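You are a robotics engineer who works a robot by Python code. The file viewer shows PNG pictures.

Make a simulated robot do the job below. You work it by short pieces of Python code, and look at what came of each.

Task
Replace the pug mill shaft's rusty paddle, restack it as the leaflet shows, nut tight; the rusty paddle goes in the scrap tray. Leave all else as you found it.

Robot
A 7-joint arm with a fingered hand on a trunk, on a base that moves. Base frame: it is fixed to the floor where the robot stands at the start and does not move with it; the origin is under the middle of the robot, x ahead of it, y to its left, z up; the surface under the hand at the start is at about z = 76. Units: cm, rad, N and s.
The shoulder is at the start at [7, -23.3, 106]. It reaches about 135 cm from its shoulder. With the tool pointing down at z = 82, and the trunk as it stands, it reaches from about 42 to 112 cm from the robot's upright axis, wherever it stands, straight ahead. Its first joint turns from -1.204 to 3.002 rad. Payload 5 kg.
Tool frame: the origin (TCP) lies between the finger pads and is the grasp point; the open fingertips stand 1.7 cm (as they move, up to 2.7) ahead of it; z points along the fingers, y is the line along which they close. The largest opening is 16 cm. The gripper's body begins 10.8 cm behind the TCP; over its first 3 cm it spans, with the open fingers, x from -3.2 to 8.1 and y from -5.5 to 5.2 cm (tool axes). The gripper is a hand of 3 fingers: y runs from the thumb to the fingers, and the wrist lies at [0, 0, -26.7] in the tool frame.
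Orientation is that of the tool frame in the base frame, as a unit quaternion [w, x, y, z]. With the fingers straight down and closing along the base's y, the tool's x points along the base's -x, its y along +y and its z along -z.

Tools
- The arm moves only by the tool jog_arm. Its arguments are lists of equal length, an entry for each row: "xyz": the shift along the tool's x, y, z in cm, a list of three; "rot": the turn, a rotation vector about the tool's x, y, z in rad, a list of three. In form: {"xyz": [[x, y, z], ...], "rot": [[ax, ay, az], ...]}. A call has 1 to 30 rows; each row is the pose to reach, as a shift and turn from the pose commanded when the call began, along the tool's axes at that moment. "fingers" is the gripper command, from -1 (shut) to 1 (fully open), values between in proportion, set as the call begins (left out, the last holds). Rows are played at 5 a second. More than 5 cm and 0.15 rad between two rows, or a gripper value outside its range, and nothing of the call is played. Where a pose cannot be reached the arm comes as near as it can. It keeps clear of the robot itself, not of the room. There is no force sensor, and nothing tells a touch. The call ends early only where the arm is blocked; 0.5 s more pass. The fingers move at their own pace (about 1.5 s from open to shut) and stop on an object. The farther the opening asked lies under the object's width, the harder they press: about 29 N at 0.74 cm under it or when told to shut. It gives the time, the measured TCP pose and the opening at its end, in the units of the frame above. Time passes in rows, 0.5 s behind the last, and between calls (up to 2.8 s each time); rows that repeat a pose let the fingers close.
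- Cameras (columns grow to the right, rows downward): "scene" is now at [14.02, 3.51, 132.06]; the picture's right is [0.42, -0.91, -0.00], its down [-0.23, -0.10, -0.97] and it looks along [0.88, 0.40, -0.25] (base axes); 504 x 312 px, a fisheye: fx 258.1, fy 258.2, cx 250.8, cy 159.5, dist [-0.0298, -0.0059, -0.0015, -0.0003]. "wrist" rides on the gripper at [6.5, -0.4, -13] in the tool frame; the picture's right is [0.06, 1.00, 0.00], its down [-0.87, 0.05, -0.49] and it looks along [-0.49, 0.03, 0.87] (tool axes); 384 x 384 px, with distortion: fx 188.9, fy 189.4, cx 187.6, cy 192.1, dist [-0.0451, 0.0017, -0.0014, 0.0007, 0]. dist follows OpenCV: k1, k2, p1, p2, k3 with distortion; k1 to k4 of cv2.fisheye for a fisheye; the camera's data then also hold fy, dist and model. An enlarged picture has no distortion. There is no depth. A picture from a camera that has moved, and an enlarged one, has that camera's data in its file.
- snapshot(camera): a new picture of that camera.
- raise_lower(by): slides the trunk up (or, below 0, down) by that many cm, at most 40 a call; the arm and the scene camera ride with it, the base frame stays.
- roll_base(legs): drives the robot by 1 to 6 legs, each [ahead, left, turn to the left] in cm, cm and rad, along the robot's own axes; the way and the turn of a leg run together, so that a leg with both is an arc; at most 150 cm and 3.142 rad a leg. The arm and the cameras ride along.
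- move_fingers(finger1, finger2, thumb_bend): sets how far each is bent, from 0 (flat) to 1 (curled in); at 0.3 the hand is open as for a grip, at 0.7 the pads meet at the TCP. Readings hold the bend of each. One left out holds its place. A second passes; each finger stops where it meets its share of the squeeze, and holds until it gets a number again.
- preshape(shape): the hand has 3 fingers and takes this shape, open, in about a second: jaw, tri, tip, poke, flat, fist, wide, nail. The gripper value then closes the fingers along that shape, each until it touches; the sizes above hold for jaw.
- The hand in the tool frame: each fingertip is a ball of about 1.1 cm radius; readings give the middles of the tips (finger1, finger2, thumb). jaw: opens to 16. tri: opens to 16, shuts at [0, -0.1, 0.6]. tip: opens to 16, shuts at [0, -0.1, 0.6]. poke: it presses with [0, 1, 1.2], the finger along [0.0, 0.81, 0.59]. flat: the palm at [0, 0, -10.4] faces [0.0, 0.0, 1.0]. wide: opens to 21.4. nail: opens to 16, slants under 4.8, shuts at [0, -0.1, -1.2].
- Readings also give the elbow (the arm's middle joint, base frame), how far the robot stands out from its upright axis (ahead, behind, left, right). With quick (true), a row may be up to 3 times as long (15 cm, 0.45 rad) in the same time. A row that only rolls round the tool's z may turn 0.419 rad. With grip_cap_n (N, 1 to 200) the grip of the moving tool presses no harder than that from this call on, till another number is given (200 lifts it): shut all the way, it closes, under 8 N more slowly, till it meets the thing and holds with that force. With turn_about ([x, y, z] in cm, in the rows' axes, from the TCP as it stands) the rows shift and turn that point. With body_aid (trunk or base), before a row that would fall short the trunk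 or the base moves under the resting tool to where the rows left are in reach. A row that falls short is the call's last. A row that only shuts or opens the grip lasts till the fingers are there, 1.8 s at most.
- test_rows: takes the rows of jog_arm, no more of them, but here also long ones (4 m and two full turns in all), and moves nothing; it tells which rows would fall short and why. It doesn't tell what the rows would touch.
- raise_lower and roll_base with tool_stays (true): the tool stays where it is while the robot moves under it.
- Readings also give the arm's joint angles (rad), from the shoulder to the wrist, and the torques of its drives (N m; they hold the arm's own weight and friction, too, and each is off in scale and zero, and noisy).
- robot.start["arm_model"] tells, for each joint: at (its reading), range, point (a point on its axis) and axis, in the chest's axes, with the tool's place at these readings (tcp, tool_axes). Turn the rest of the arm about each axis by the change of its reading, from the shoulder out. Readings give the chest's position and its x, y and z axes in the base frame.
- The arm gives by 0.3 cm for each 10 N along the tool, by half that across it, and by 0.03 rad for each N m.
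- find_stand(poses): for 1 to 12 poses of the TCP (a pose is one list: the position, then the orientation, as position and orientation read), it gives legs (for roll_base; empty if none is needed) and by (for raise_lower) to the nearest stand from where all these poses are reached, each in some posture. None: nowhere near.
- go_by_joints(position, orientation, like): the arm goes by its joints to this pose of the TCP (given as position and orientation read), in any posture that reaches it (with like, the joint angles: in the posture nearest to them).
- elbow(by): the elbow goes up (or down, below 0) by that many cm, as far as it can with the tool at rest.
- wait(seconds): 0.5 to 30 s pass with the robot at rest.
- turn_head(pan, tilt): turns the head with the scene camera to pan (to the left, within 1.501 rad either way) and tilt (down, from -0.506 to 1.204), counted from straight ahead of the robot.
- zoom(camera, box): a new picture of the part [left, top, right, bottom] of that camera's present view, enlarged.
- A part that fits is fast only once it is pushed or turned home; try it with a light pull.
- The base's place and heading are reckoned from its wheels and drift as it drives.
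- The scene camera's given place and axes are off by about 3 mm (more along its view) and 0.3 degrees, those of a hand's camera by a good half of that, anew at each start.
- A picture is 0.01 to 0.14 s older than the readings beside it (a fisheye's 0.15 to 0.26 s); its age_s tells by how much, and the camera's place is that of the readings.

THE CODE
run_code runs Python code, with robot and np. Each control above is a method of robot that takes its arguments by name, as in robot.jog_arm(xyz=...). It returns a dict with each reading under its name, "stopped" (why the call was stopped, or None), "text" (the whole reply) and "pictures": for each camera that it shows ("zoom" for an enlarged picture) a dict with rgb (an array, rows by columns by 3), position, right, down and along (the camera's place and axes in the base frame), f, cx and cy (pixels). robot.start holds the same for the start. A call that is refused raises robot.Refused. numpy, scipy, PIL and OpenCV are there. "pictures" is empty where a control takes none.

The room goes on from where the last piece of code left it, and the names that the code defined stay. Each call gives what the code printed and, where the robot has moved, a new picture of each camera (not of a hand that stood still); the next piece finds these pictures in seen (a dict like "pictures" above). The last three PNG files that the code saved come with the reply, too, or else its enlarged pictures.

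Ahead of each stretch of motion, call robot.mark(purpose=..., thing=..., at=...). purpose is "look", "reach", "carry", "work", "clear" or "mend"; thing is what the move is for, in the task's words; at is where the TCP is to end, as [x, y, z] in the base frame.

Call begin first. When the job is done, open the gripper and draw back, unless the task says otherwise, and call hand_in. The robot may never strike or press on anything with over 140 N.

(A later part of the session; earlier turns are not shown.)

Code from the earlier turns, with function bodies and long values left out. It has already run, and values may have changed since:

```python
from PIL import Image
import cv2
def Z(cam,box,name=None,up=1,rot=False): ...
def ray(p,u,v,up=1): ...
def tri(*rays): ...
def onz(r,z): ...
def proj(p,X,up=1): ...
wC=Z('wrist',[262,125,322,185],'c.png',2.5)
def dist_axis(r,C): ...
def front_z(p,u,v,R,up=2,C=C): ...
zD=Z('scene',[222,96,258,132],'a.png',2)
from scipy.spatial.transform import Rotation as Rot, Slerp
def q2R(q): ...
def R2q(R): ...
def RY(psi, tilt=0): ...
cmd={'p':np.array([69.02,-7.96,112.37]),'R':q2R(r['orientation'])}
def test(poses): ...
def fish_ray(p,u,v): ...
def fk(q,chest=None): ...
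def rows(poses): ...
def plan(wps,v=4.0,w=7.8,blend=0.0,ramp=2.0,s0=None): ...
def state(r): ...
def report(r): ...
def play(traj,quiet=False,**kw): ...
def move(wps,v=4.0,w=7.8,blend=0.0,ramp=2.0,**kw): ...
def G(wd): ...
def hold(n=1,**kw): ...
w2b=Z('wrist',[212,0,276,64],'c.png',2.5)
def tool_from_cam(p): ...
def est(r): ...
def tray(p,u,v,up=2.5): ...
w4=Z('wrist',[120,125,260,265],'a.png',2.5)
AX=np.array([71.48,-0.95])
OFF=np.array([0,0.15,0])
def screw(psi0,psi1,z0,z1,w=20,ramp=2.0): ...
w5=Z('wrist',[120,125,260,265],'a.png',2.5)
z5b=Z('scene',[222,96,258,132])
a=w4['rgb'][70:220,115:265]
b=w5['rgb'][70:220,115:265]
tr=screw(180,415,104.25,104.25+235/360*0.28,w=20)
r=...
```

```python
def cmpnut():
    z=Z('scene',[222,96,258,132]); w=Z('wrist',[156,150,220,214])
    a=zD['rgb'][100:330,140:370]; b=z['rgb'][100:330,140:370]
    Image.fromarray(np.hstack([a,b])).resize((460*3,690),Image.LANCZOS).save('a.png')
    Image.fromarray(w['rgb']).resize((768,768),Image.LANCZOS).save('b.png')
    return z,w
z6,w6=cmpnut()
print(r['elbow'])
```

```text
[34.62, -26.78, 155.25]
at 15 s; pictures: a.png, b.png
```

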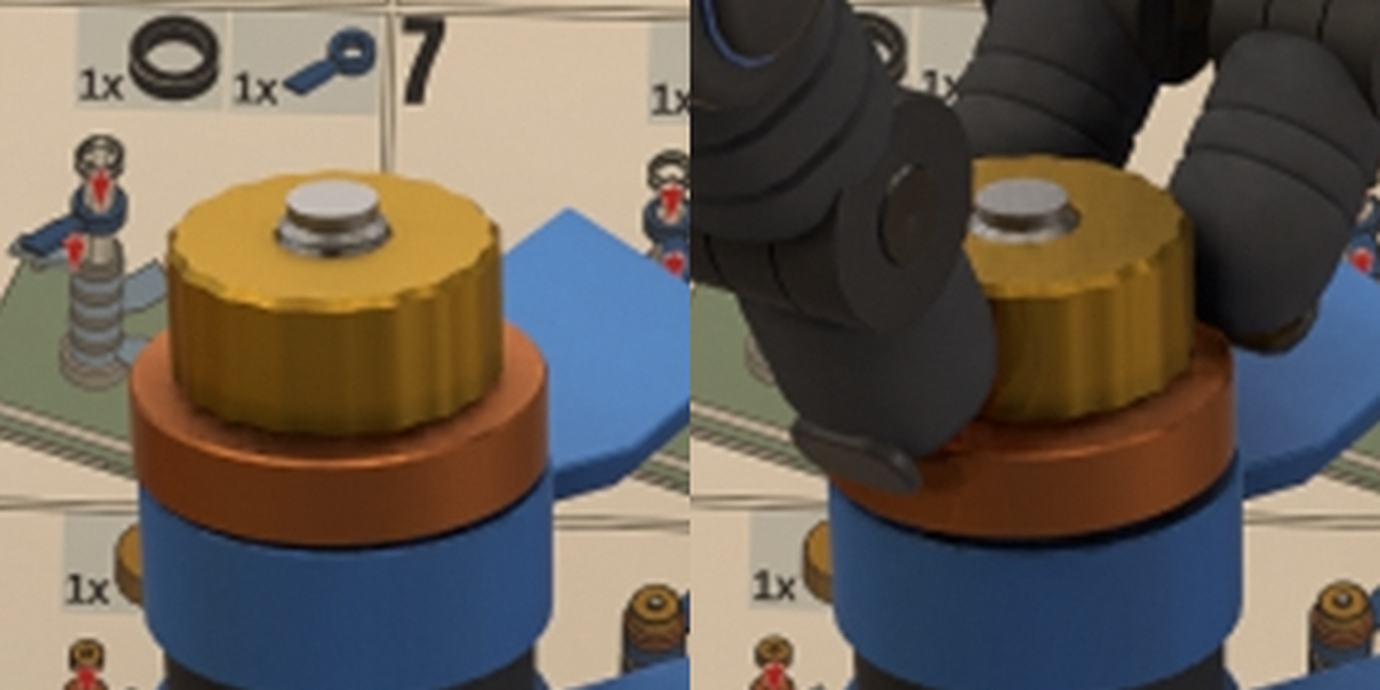

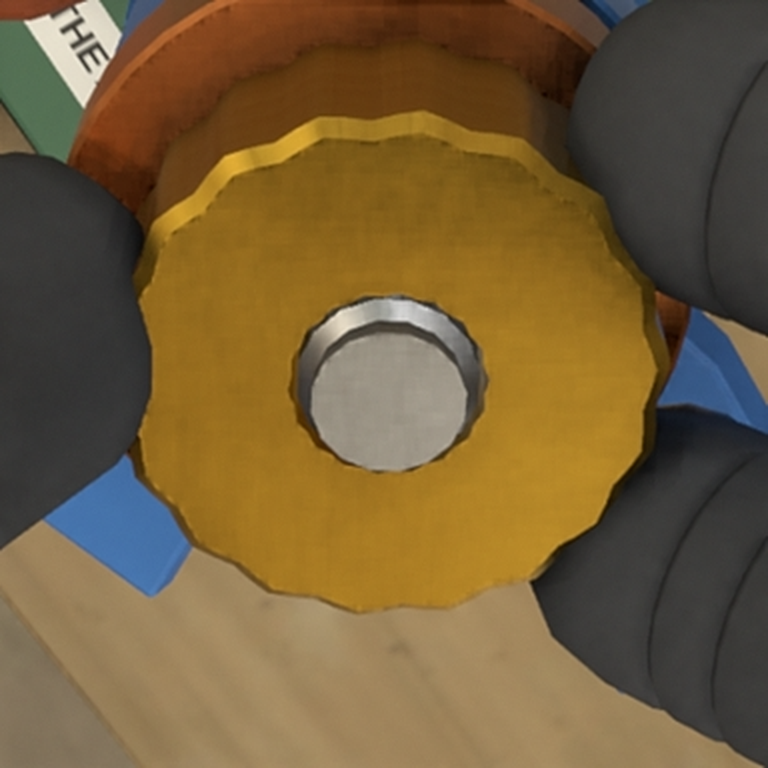

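```python
PITCH=0.15
turned=315.
def stroke_off(pull=0.2,a=95,b=425):
    global turned
    z=104.22+turned/360*PITCH
    play(np.vstack([[cmd['s']],screw(cmd['s'][3],a,cmd['s'][2],z,w=23)]),fingers=G(5.0),quiet=True)
    r=play(np.vstack([[cmd['s']],screw(a,b,z,z+(b-a)/360*PITCH+pull,w=23)]),fingers=-1)
    turned+=b-a
    return r
r=stroke_off(a=100,b=420)
z7,w7=cmpnut(); print(turned)
```

```text
t 24.7 stopped None | cmd [ 71.35   -0.875 104.685 420.      0.   ] meas [ 71.27  -0.59 104.85] err [-0.08   0.285  0.165] rot err [-0.006 -0.006  0.007]
  grip 2.75 bend [0.65, 0.64, 0.63] tips [[1.5, 2.02, 0.53], [-1.5, 2.32, 0.58], [0.07, -2.4, 0.46]]
  q [2.672, 0.117, -2.463, 1.796, -0.665, 0.918, -2.592] tau [44.68, 9.58, 7.5, -24.16, -0.16, 0.14, 0.63] chest [0.36, -0.17, 105.82]
635.0
at 25 s; pictures: scene, wrist, a.png, b.png
```

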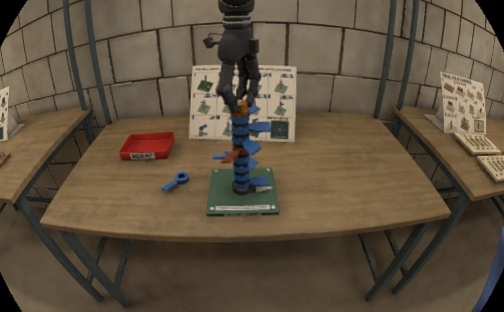

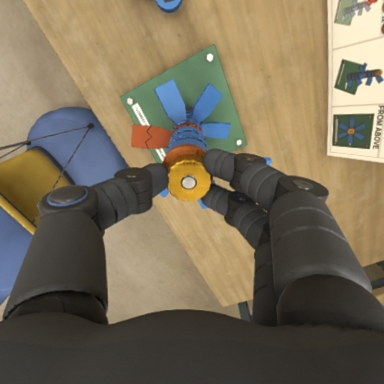

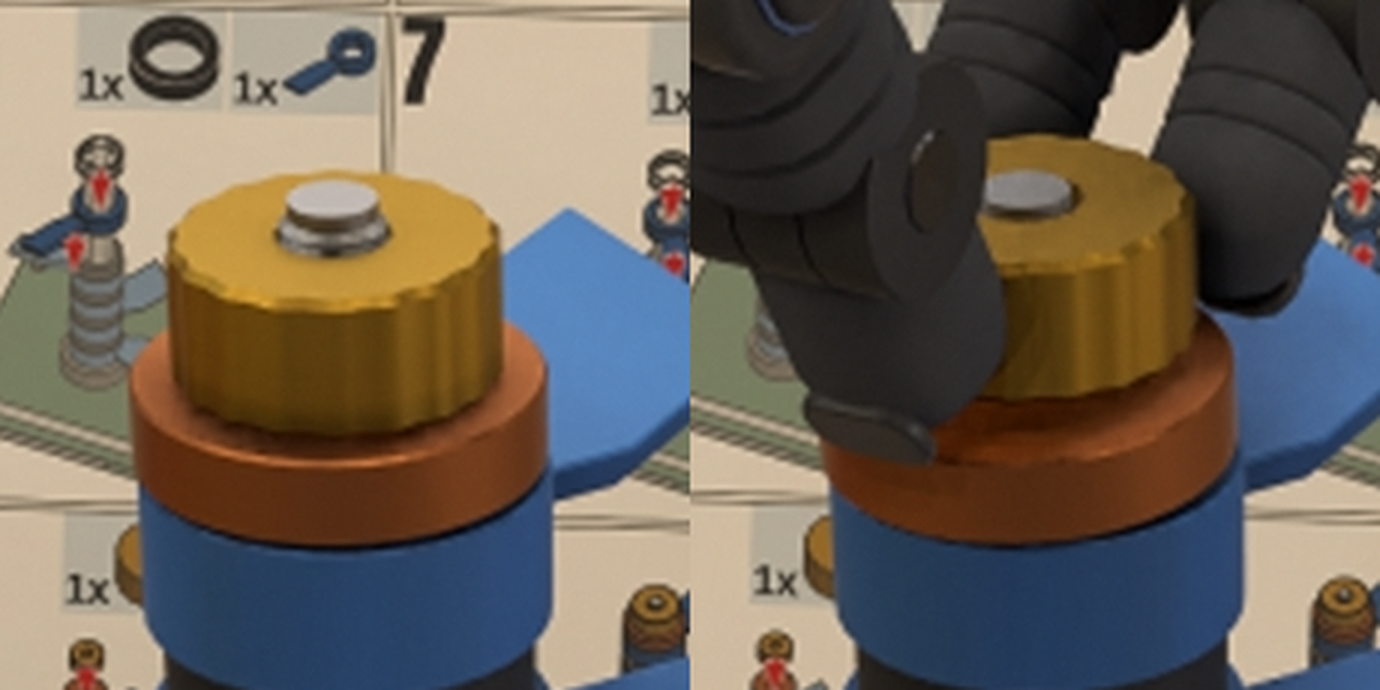

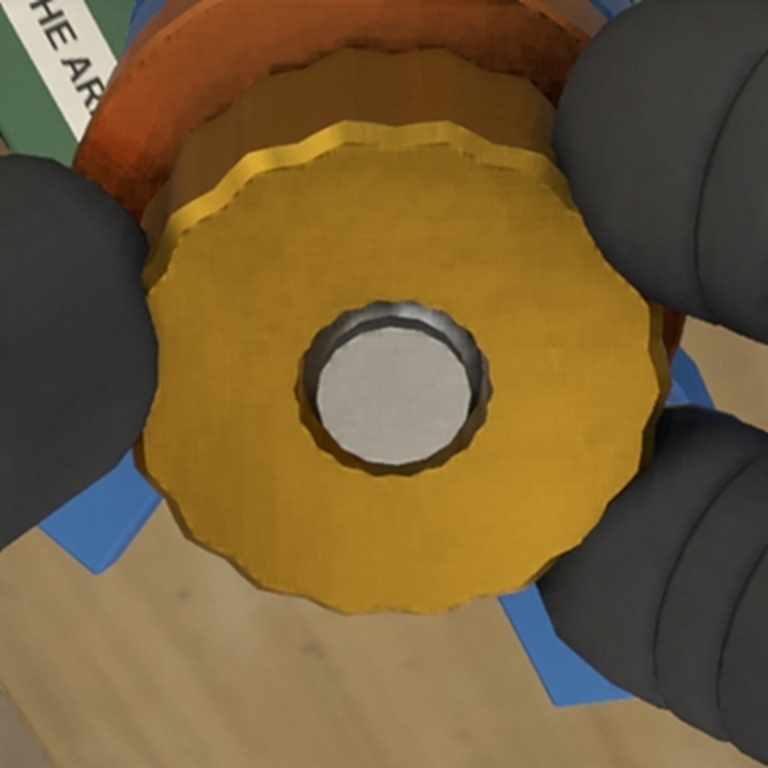

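```python
PITCH=0.175
r=stroke_off(a=100,b=420,pull=0.25)
z8,w8=cmpnut(); print(turned)
```

```text
t 34.5 stopped None | cmd [ 71.35   -0.875 104.934 420.      0.   ] meas [ 71.11  -0.67 104.92] err [-0.24   0.205 -0.014] rot err [ 0.001 -0.002  0.007]
  grip 2.7 bend [0.64, 0.64, 0.63] tips [[1.48, 2.11, 0.58], [-1.48, 2.21, 0.61], [0.02, -2.39, 0.4]]
  q [2.674, 0.12, -2.463, 1.796, -0.661, 0.922, -2.587] tau [44.84, 9.58, 9.0, -23.44, -0.6, 0.37, 0.46] chest [0.42, -0.16, 106.12]
955.0
at 35 s; pictures: scene, wrist, a.png, b.png
```

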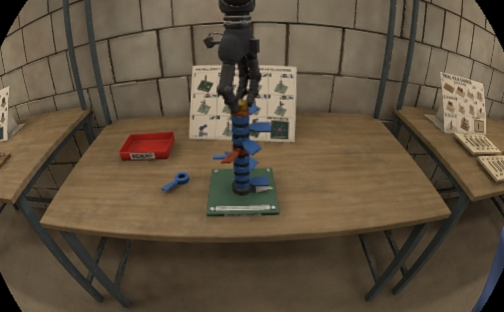

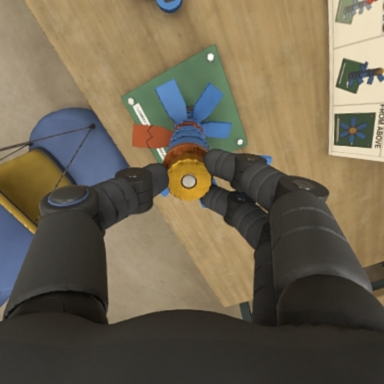

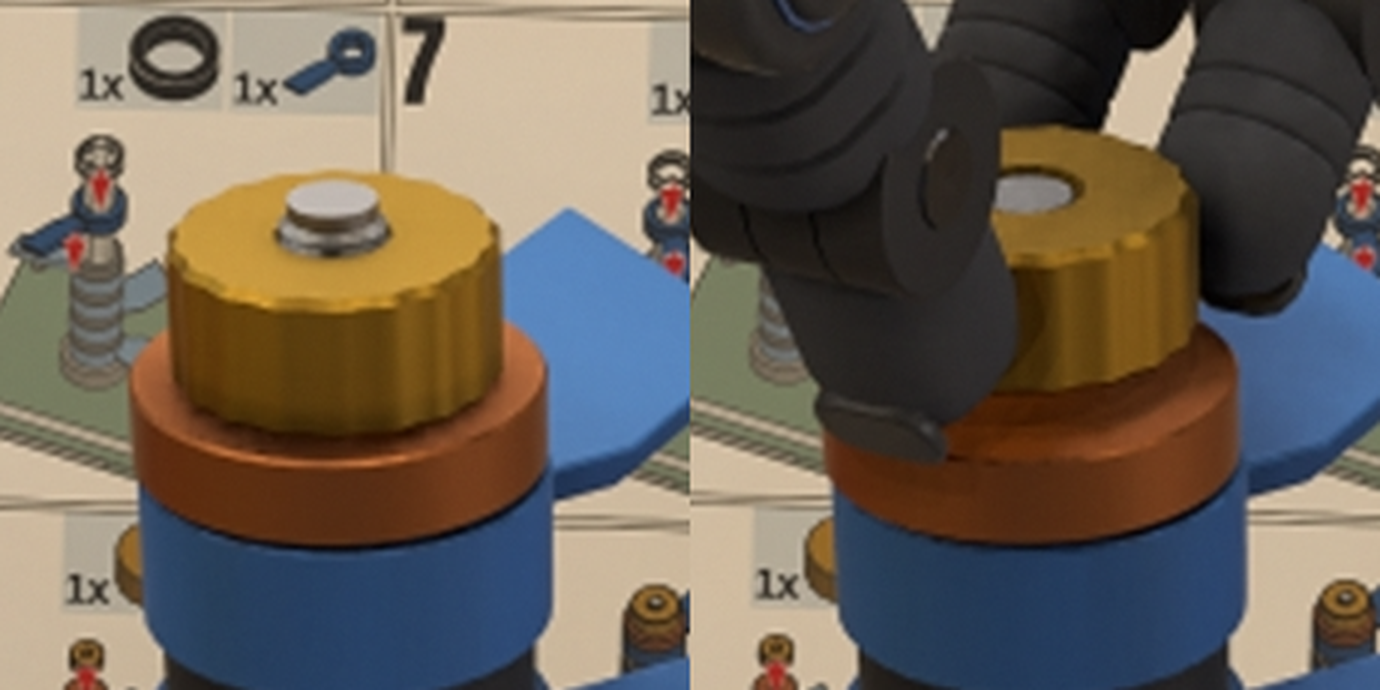

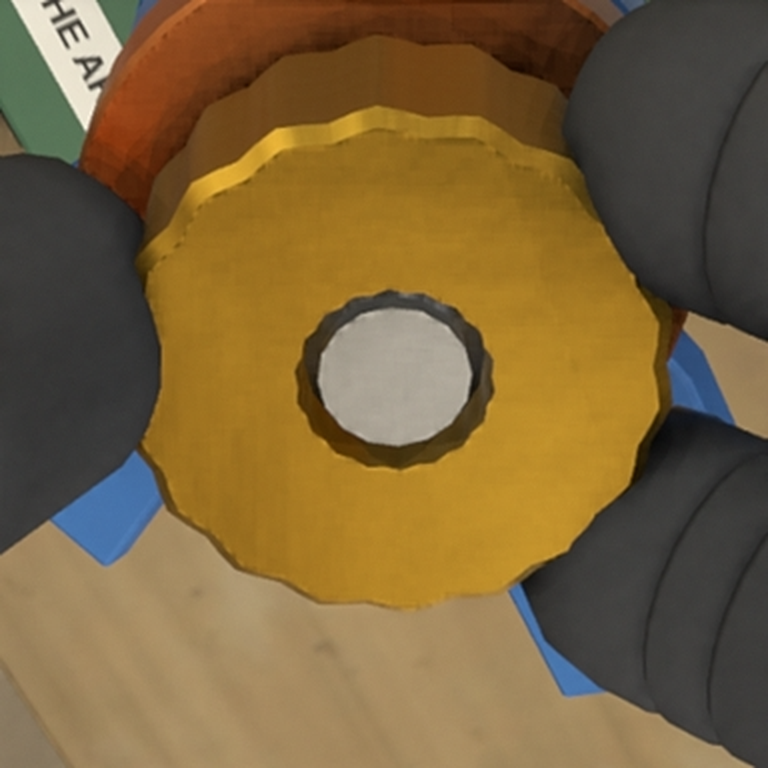

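```python
def nut_h(z):
    im=z['rgb'].astype(float); hsv=cv2.cvtColor(z['rgb'],cv2.COLOR_RGB2HSV)
    out=[]
    for c in range(262,280,3):
        col=hsv[60:330,c]; y=(col[:,0]>=16)&(col[:,0]<=32)&(col[:,1]>170)
        b=(col[:,0]>95)&(col[:,0]<120)&(col[:,1]>110)&(col[:,2]>50)
        yb=np.where(y)[0].max(); bt=np.where(b&(np.arange(270)>yb))[0].min()
        out.append(bt-yb)
    return np.median(out)/28.3
h0=nut_h(zD)
print([round(nut_h(z)-h0,2) for z in (z5b,z6,z7,z8)])
r=stroke_off(a=100,b=430,pull=0.3)
z9,w9=cmpnut(); print(turned,turned/360*PITCH,nut_h(z9)-h0)
```

```text
[np.float64(0.05), np.float64(0.18), np.float64(0.35), np.float64(0.51)]
t 44.6 stopped None | cmd [ 71.339  -0.899 105.145 430.      0.   ] meas [ 71.17  -0.54 105.21] err [-0.169  0.359  0.065] rot err [ 0.001 -0.002  0.005]
  grip 2.49 bend [0.64, 0.64, 0.64] tips [[1.52, 2.18, 0.64], [-1.53, 2.33, 0.68], [0.01, -2.45, 0.47]]
  q [2.69, 0.106, -2.489, 1.796, -0.616, 0.934, -2.744] tau [45.12, 9.7, 9.19, -27.39, 0.04, -0.87, 0.39] chest [0.39, -0.18, 105.96]
1285.0 0.6246527777777777 0.6537102473498235
at 45 s; pictures: scene, wrist, a.png, b.png
```

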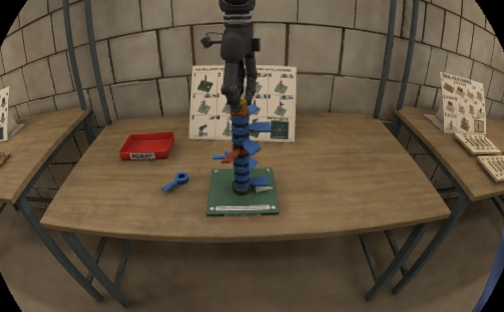

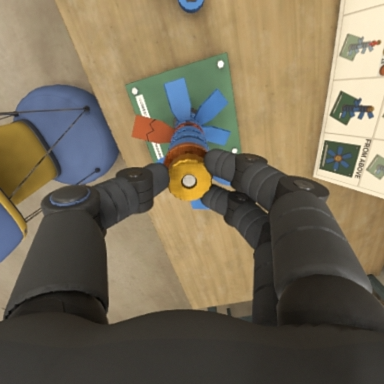

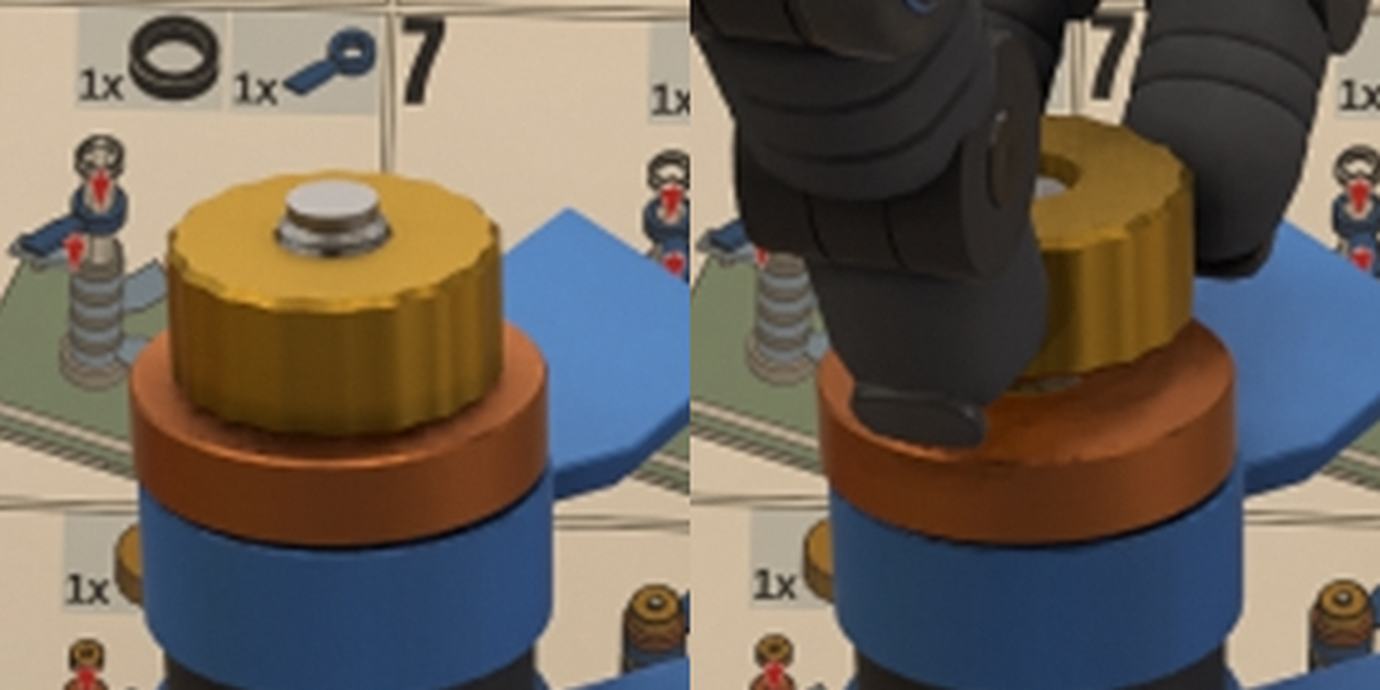

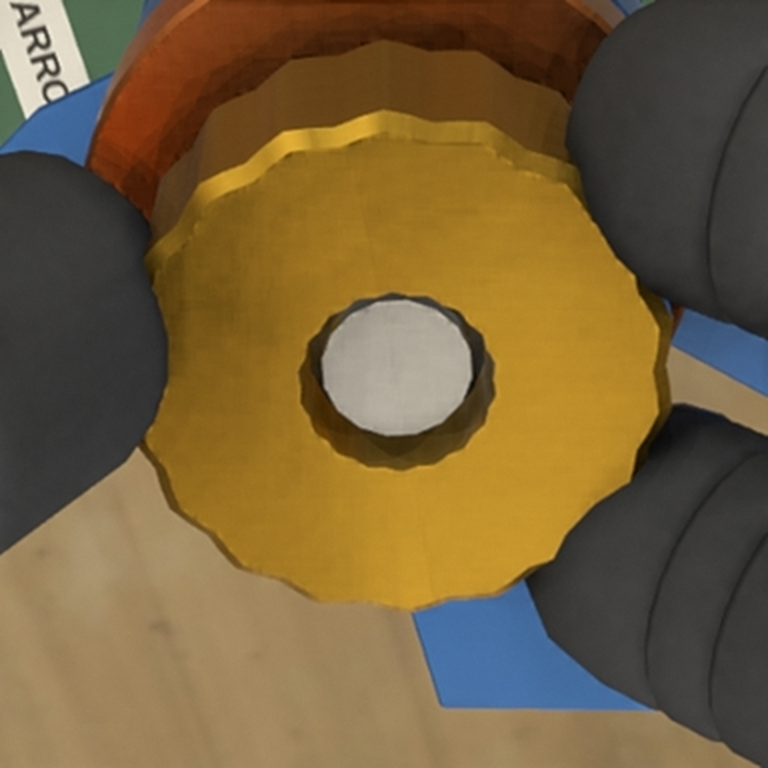

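```python
for i in range(3):
    r=stroke_off(a=100,b=430,pull=0.3)
    z9,w9=cmpnut(); h=nut_h(z9)-h0; print(turned,turned/360*PITCH,h)
    if abs(h-turned/360*PITCH)>0.15: break
```

```text
t 54.6 stopped None | cmd [ 71.339  -0.899 105.305 430.      0.   ] meas [ 71.19  -0.89 105.51] err [-0.149  0.009  0.205] rot err [ 0.003 -0.     0.006]
  grip 2.8 bend [0.64, 0.66, 0.63] tips [[1.46, 2.36, 0.59], [-1.47, 1.99, 0.53], [-0.03, -2.55, 0.34]]
  q [2.691, 0.106, -2.489, 1.791, -0.621, 0.942, -2.749] tau [40.42, 5.89, 10.79, -22.78, 1.3, 0.05, 0.4] chest [0.49, -0.14, 106.0]
1615.0 0.7850694444444444 1.2190812720848054
at 55 s; pictures: scene, wrist, a.png, b.png
```

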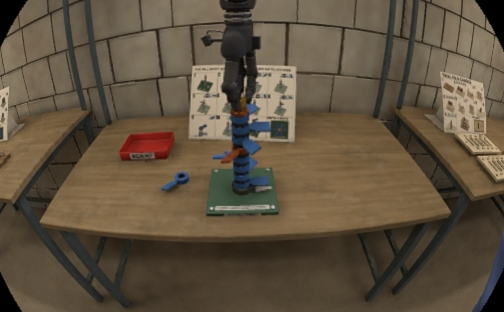

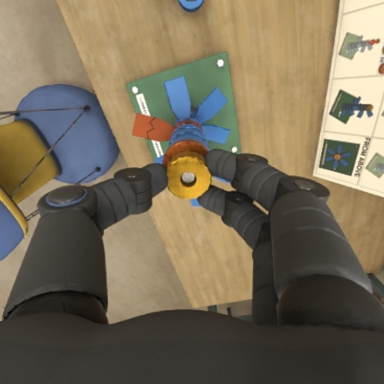

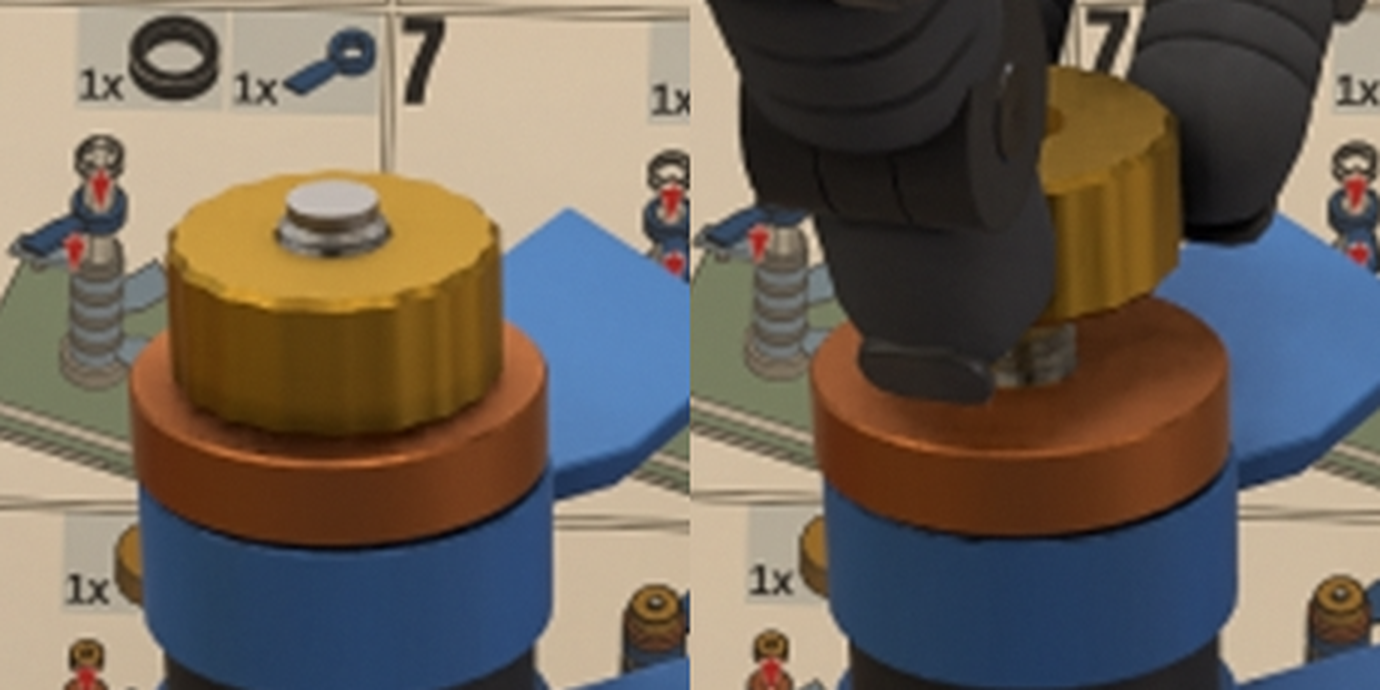

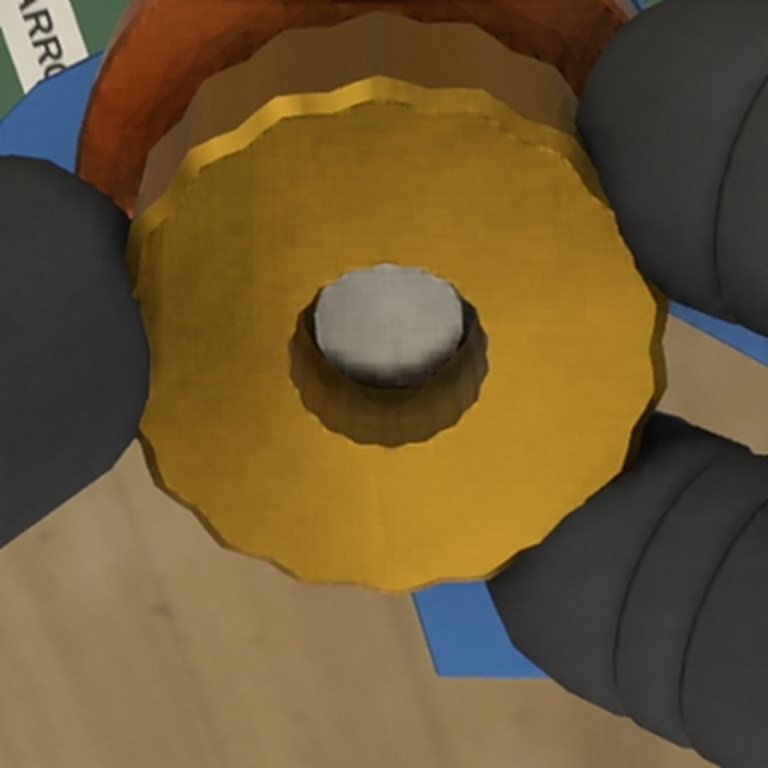

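```python
A_=[(395,456),(436,520),(382,599),(296,618),(252,556),(301,476)]
B_=[(413,229),(527,141),(625,220),(606,382),(493,463),(399,388)]
H=[]
for a,b in zip(A_,B_):
    X,e=tri(ray(wC,*a,2.5),ray(w2b,*b,2.5)); H.append(X); print(X,np.round(e,2))
H=np.array(H); print(H.mean(0))
for pts,p in ((A_,wC),(B_,w2b)):
    Q=np.array([onz(ray(p,*a,2.5),77.75) for a in pts]); c=Q.mean(0); d=Q-c
    print(c,np.linalg.norm(d,axis=1),(np.degrees(np.arctan2(d[:,1],d[:,0]))-30)%60)
NUT=[62.5,17.5]
tr=plan([[71.34,-0.9,109,425,0],[64,16,108,390,0],NUT+[95,365,0],NUT+[80,345,0],NUT+[77.6,345,0]],v=[2.5,4.5,4.5,4.5,1.5],w=8.2,blend=0.5)
print(tr); t=test([(s[:3],RY(s[3],s[4])) for s in tr])
```

```text
[75.959 19.25  77.251] [0.05 0.05]
[77.091 20.432 77.098] [0.05 0.05]
[78.701 20.156 76.749] [0.05 0.05]
[79.033 18.507 77.127] [0.04 0.04]
[77.902 17.349 77.193] [0.06 0.06]
[76.384 17.729 77.273] [0.07 0.07]
[77.512 18.904 77.115]
[77.356 18.522 77.75 ] [1.554 1.558 1.473 1.54  1.55  1.507] [14.311 15.639 14.283 15.934 15.594 15.85 ]
[77.35  18.736 77.75 ] [1.553 1.559 1.571 1.568 1.56  1.559] [15.695 15.379 15.445 15.488 14.748 15.142]
[[ 71.339  -0.897 105.908 429.181   0.   ]
 [ 71.273  -0.745 107.614 426.543   0.   ]
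 [ 70.45    1.149 108.763 420.913   0.   ]
 [ 68.839   4.858 108.659 413.075   0.   ]
 [ 67.149   8.75  108.429 405.015   0.   ]
 [ 65.47   12.61  108.162 396.955   0.   ]
 [ 64.105  15.584 106.864 388.894   0.   ]
 [ 63.453  16.542 103.224 380.833   0.   ]
 [ 62.969  17.031  99.04  372.784   0.   ]
 [ 62.59   17.41   94.799 365.19    0.   ]
 [ 62.502  17.498  90.417 358.899   0.   ]
 [ 62.5    17.5    85.996 352.996   0.   ]
 [ 62.5    17.5    81.786 347.524   0.   ]
 [ 62.5    17.5    79.121 345.143   0.   ]
 [ 62.5    17.5    77.963 345.001   0.   ]
 [ 62.5    17.5    77.6   345.      0.   ]]
every row is in reach
fingertips at the last pose, as now bent (base frame): [[63.3, 15.0, 77.2], [60.5, 16.0, 77.3], [63.1, 20.0, 77.4]]
at 55 s; pictures: scene, wrist
```

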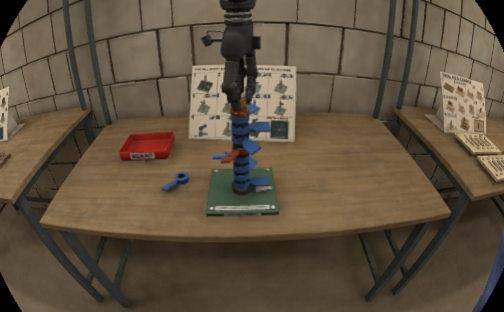

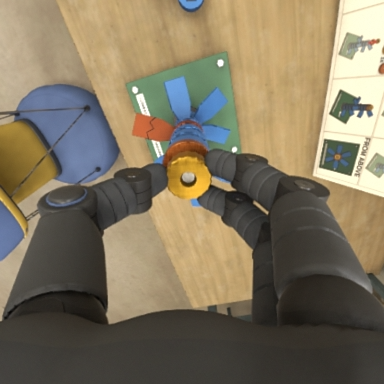

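```python
robot.mark(purpose='carry',thing='nut',at=NUT+[77.75])
r=play(tr)
wn=Z('wrist',[120,125,260,265],'a.png',2)
zn=Z('scene',[140,175,200,235],'b.png',2)
zt=Z('scene',[222,96,258,132],'c.png',2)
```

```text
t 58.3 stopped None | cmd [ 62.5  17.5  77.6 345.    0. ] meas [62.33 17.59 77.81] err [-0.17  0.09  0.21] rot err [-0.003 -0.004 -0.001]
  grip 2.79 bend [0.64, 0.66, 0.63] tips [[1.46, 2.36, 0.59], [-1.47, 1.99, 0.53], [-0.03, -2.55, 0.34]]
  q [2.133, 0.002, -2.054, 1.871, -0.96, 0.398, -1.023] tau [48.73, 10.55, 16.71, -13.25, 0.09, 0.39, 0.6] chest [0.48, -0.14, 106.1]
at 58 s; pictures: scene, wrist, a.png, b.png, c.png
```

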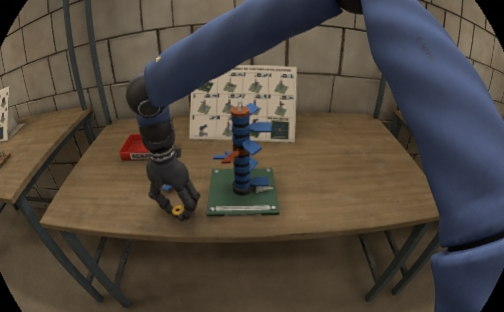

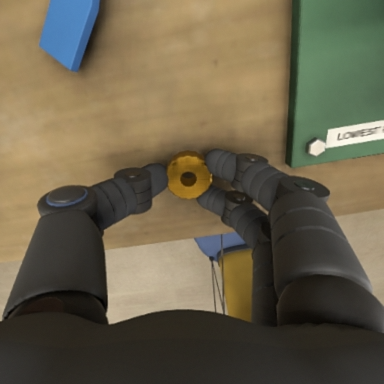

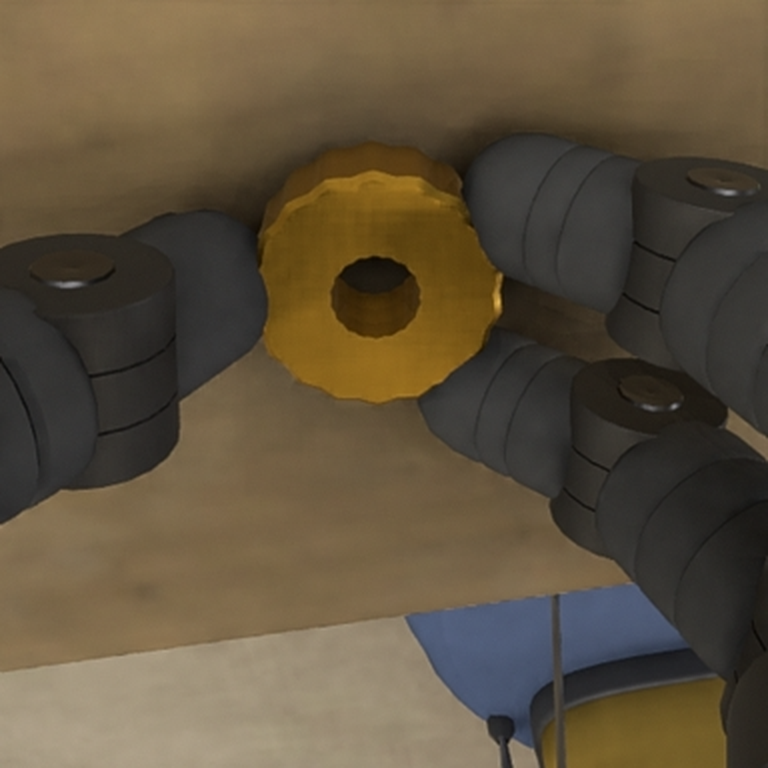

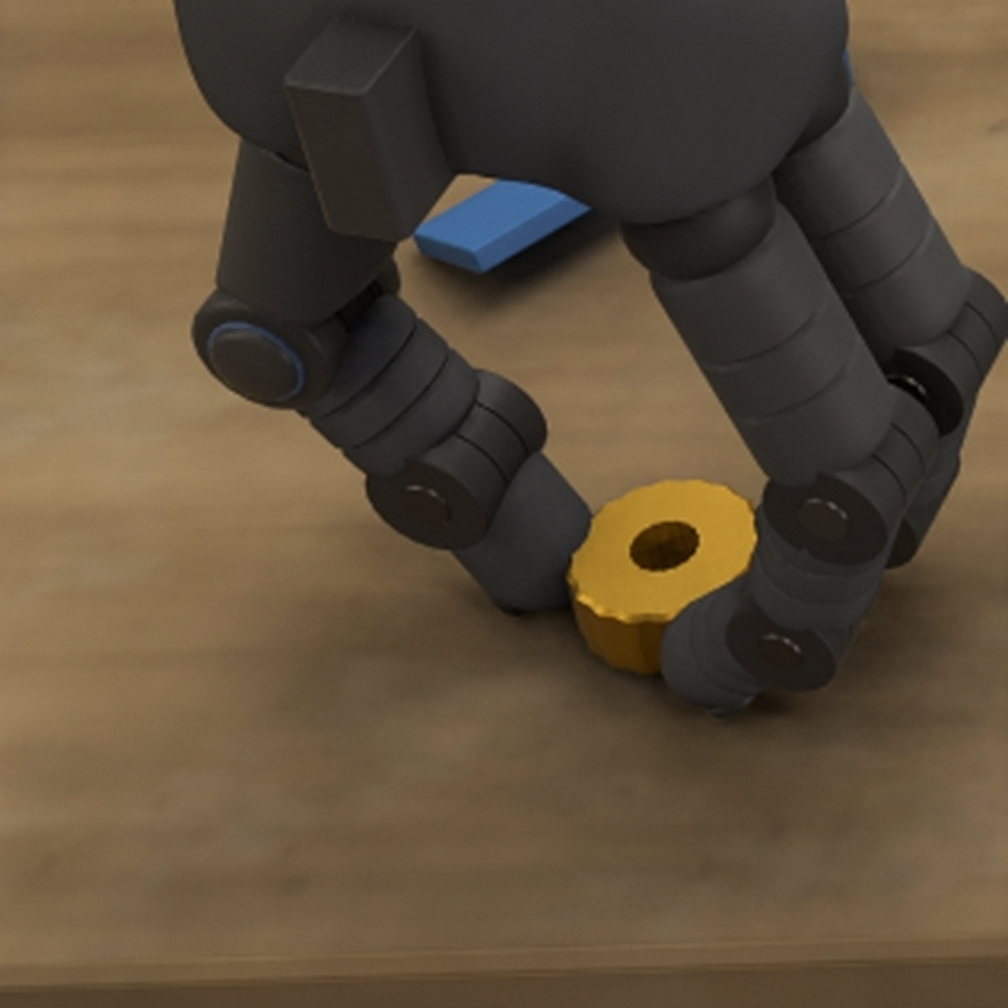

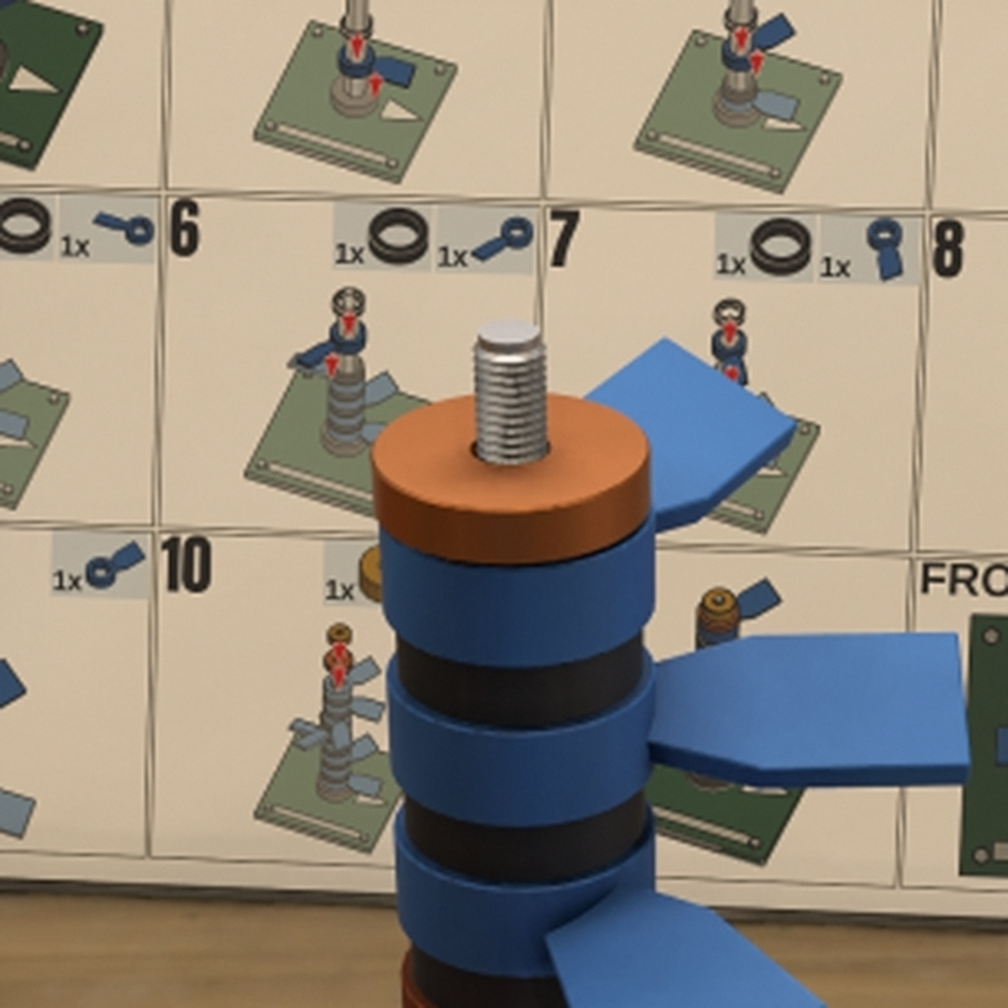

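```python
# re-base my record of the commanded pose on the constant offset seen in the readings
cmd['p']=cmd['p']+np.array([-0.17,0.11,0.2]); cmd['s'][:3]=cmd['p']
cmd['R']=Rot.from_rotvec([-0.001,-0.0035,0.003])*cmd['R']
nut_pose=cmd['s'].copy()
SH=np.array([71.31,-0.81])
def at(xy,z,psi,tilt=0,off=(0,0.11,0)):
    o=RY(psi,tilt).apply(off); return [xy[0]-o[0],xy[1]-o[1],z,psi,tilt]
robot.mark(purpose='clear',thing='nut',at=list(nut_pose[:2])+[82])
r=play([cmd['s']],fingers=G(7.0),quiet=True)
robot.mark(purpose='reach',thing='top paddle and washer',at=at(SH,101.75,328.7)[:3])
tr=plan([[nut_pose[0],nut_pose[1],95,340,0],[64,15,108.5,335,0],at(SH,108.5,328.7),at(SH,101.75,328.7)],v=[4.5,4.5,4.5,2.5],blend=0.45)
print(tr[-8:])
r=play(tr)
w10=Z('wrist',[120,110,260,250],'a.png',2.5)
z10=Z('scene',[215,80,265,130],'b.png',2)
zn2=Z('scene',[160,190,200,230])
```

```text
[[ 65.527  11.74  108.469 333.702   0.   ]
 [ 67.363   7.826 108.5   332.124   0.   ]
 [ 69.206   3.893 108.498 330.548   0.   ]
 [ 70.845   0.398 108.227 329.147   0.   ]
 [ 71.354  -0.689 106.479 328.711   0.   ]
 [ 71.367  -0.716 104.083 328.7     0.   ]
 [ 71.367  -0.716 102.333 328.7     0.   ]
 [ 71.367  -0.716 101.75  328.7     0.   ]]
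t 63.0 stopped None | cmd [ 71.367  -0.716 101.75  328.7     0.   ] meas [ 71.36  -0.81 101.67] err [-0.007 -0.094 -0.08 ] rot err [0.    0.    0.002]
  grip 7.0 bend [0.52, 0.53, 0.52] tips [[1.48, 4.61, 0.65], [-1.5, 4.46, 0.59], [-0.05, -4.67, 0.47]]
  q [2.424, 0.279, -2.115, 1.773, -1.147, 0.738, -1.171] tau [45.14, 3.98, 14.04, -18.52, 0.11, 0.26, 0.51] chest [0.61, -0.31, 105.88]
at 63 s; pictures: scene, wrist, a.png, b.png
```

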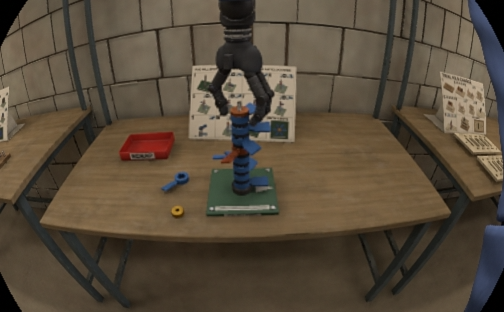

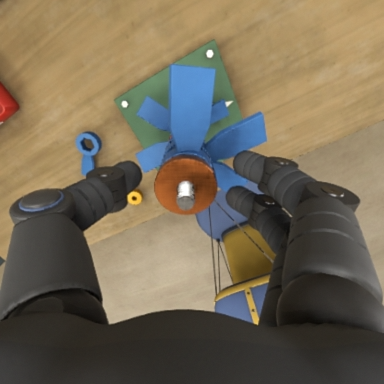

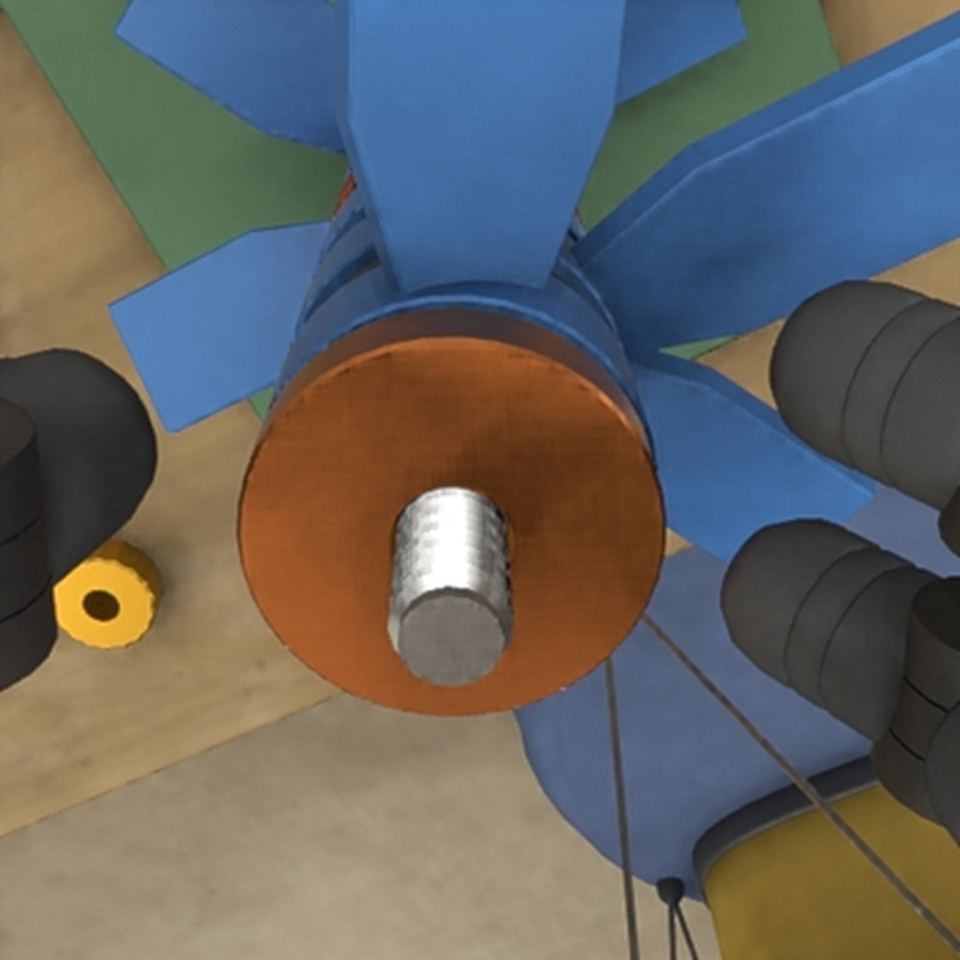

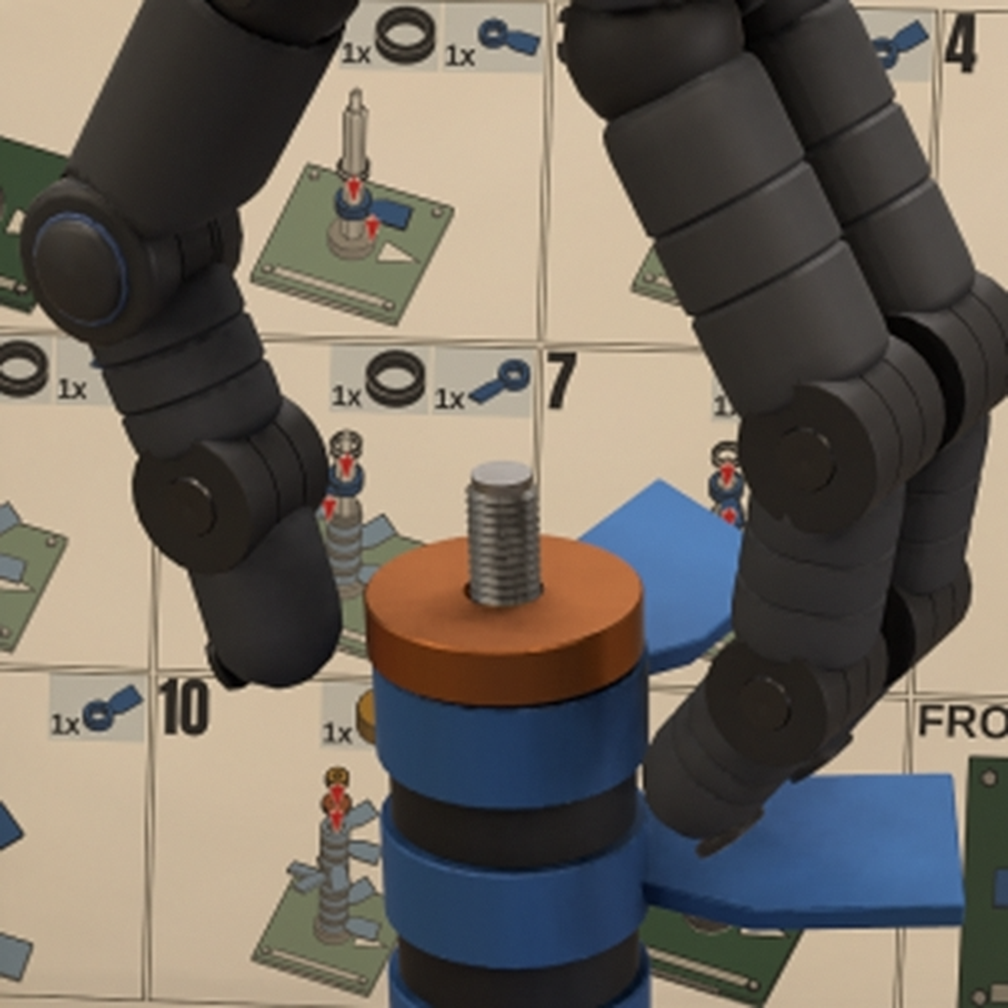

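```python
print('stud in tool',onz(tray(w10,451,636),-2.9))
def circ(r):
    T=np.array(r['fingertips']); A=2*(T[1:,:2]-T[0,:2]); b=(T[1:,:2]**2).sum(1)-(T[0,:2]**2).sum()
    c=np.linalg.solve(A,b); return c,np.linalg.norm(T[0,:2]-c)
r=play([cmd['s']],fingers=-1,grip_cap_n=15); print(circ(r))
w11=Z('wrist',[120,110,260,250],'a.png',2.5)
z11=Z('scene',[215,80,265,130],'b.png',2)
P8grip=cmd['s'].copy()
```

```text
stud in tool [ 0.047 -0.095 -2.9  ]
t 64.8 stopped None | cmd [ 71.367  -0.716 101.75  328.7     0.   ] meas [ 71.4   -0.8  101.65] err [ 0.033 -0.084 -0.1  ] rot err [0.    0.    0.002]
  grip 3.83 bend [0.62, 0.61, 0.6] tips [[1.49, 2.81, 0.64], [-1.52, 2.83, 0.6], [0.08, -3.24, 0.45]]
  q [2.424, 0.278, -2.115, 1.773, -1.147, 0.738, -1.171] tau [46.7, 3.46, 14.62, -18.43, 0.09, 0.3, 0.52] chest [0.62, -0.31, 105.88]
(array([-0.034, -0.024]), np.float64(3.2178669788489587))
at 65 s; pictures: scene, wrist, a.png, b.png
```

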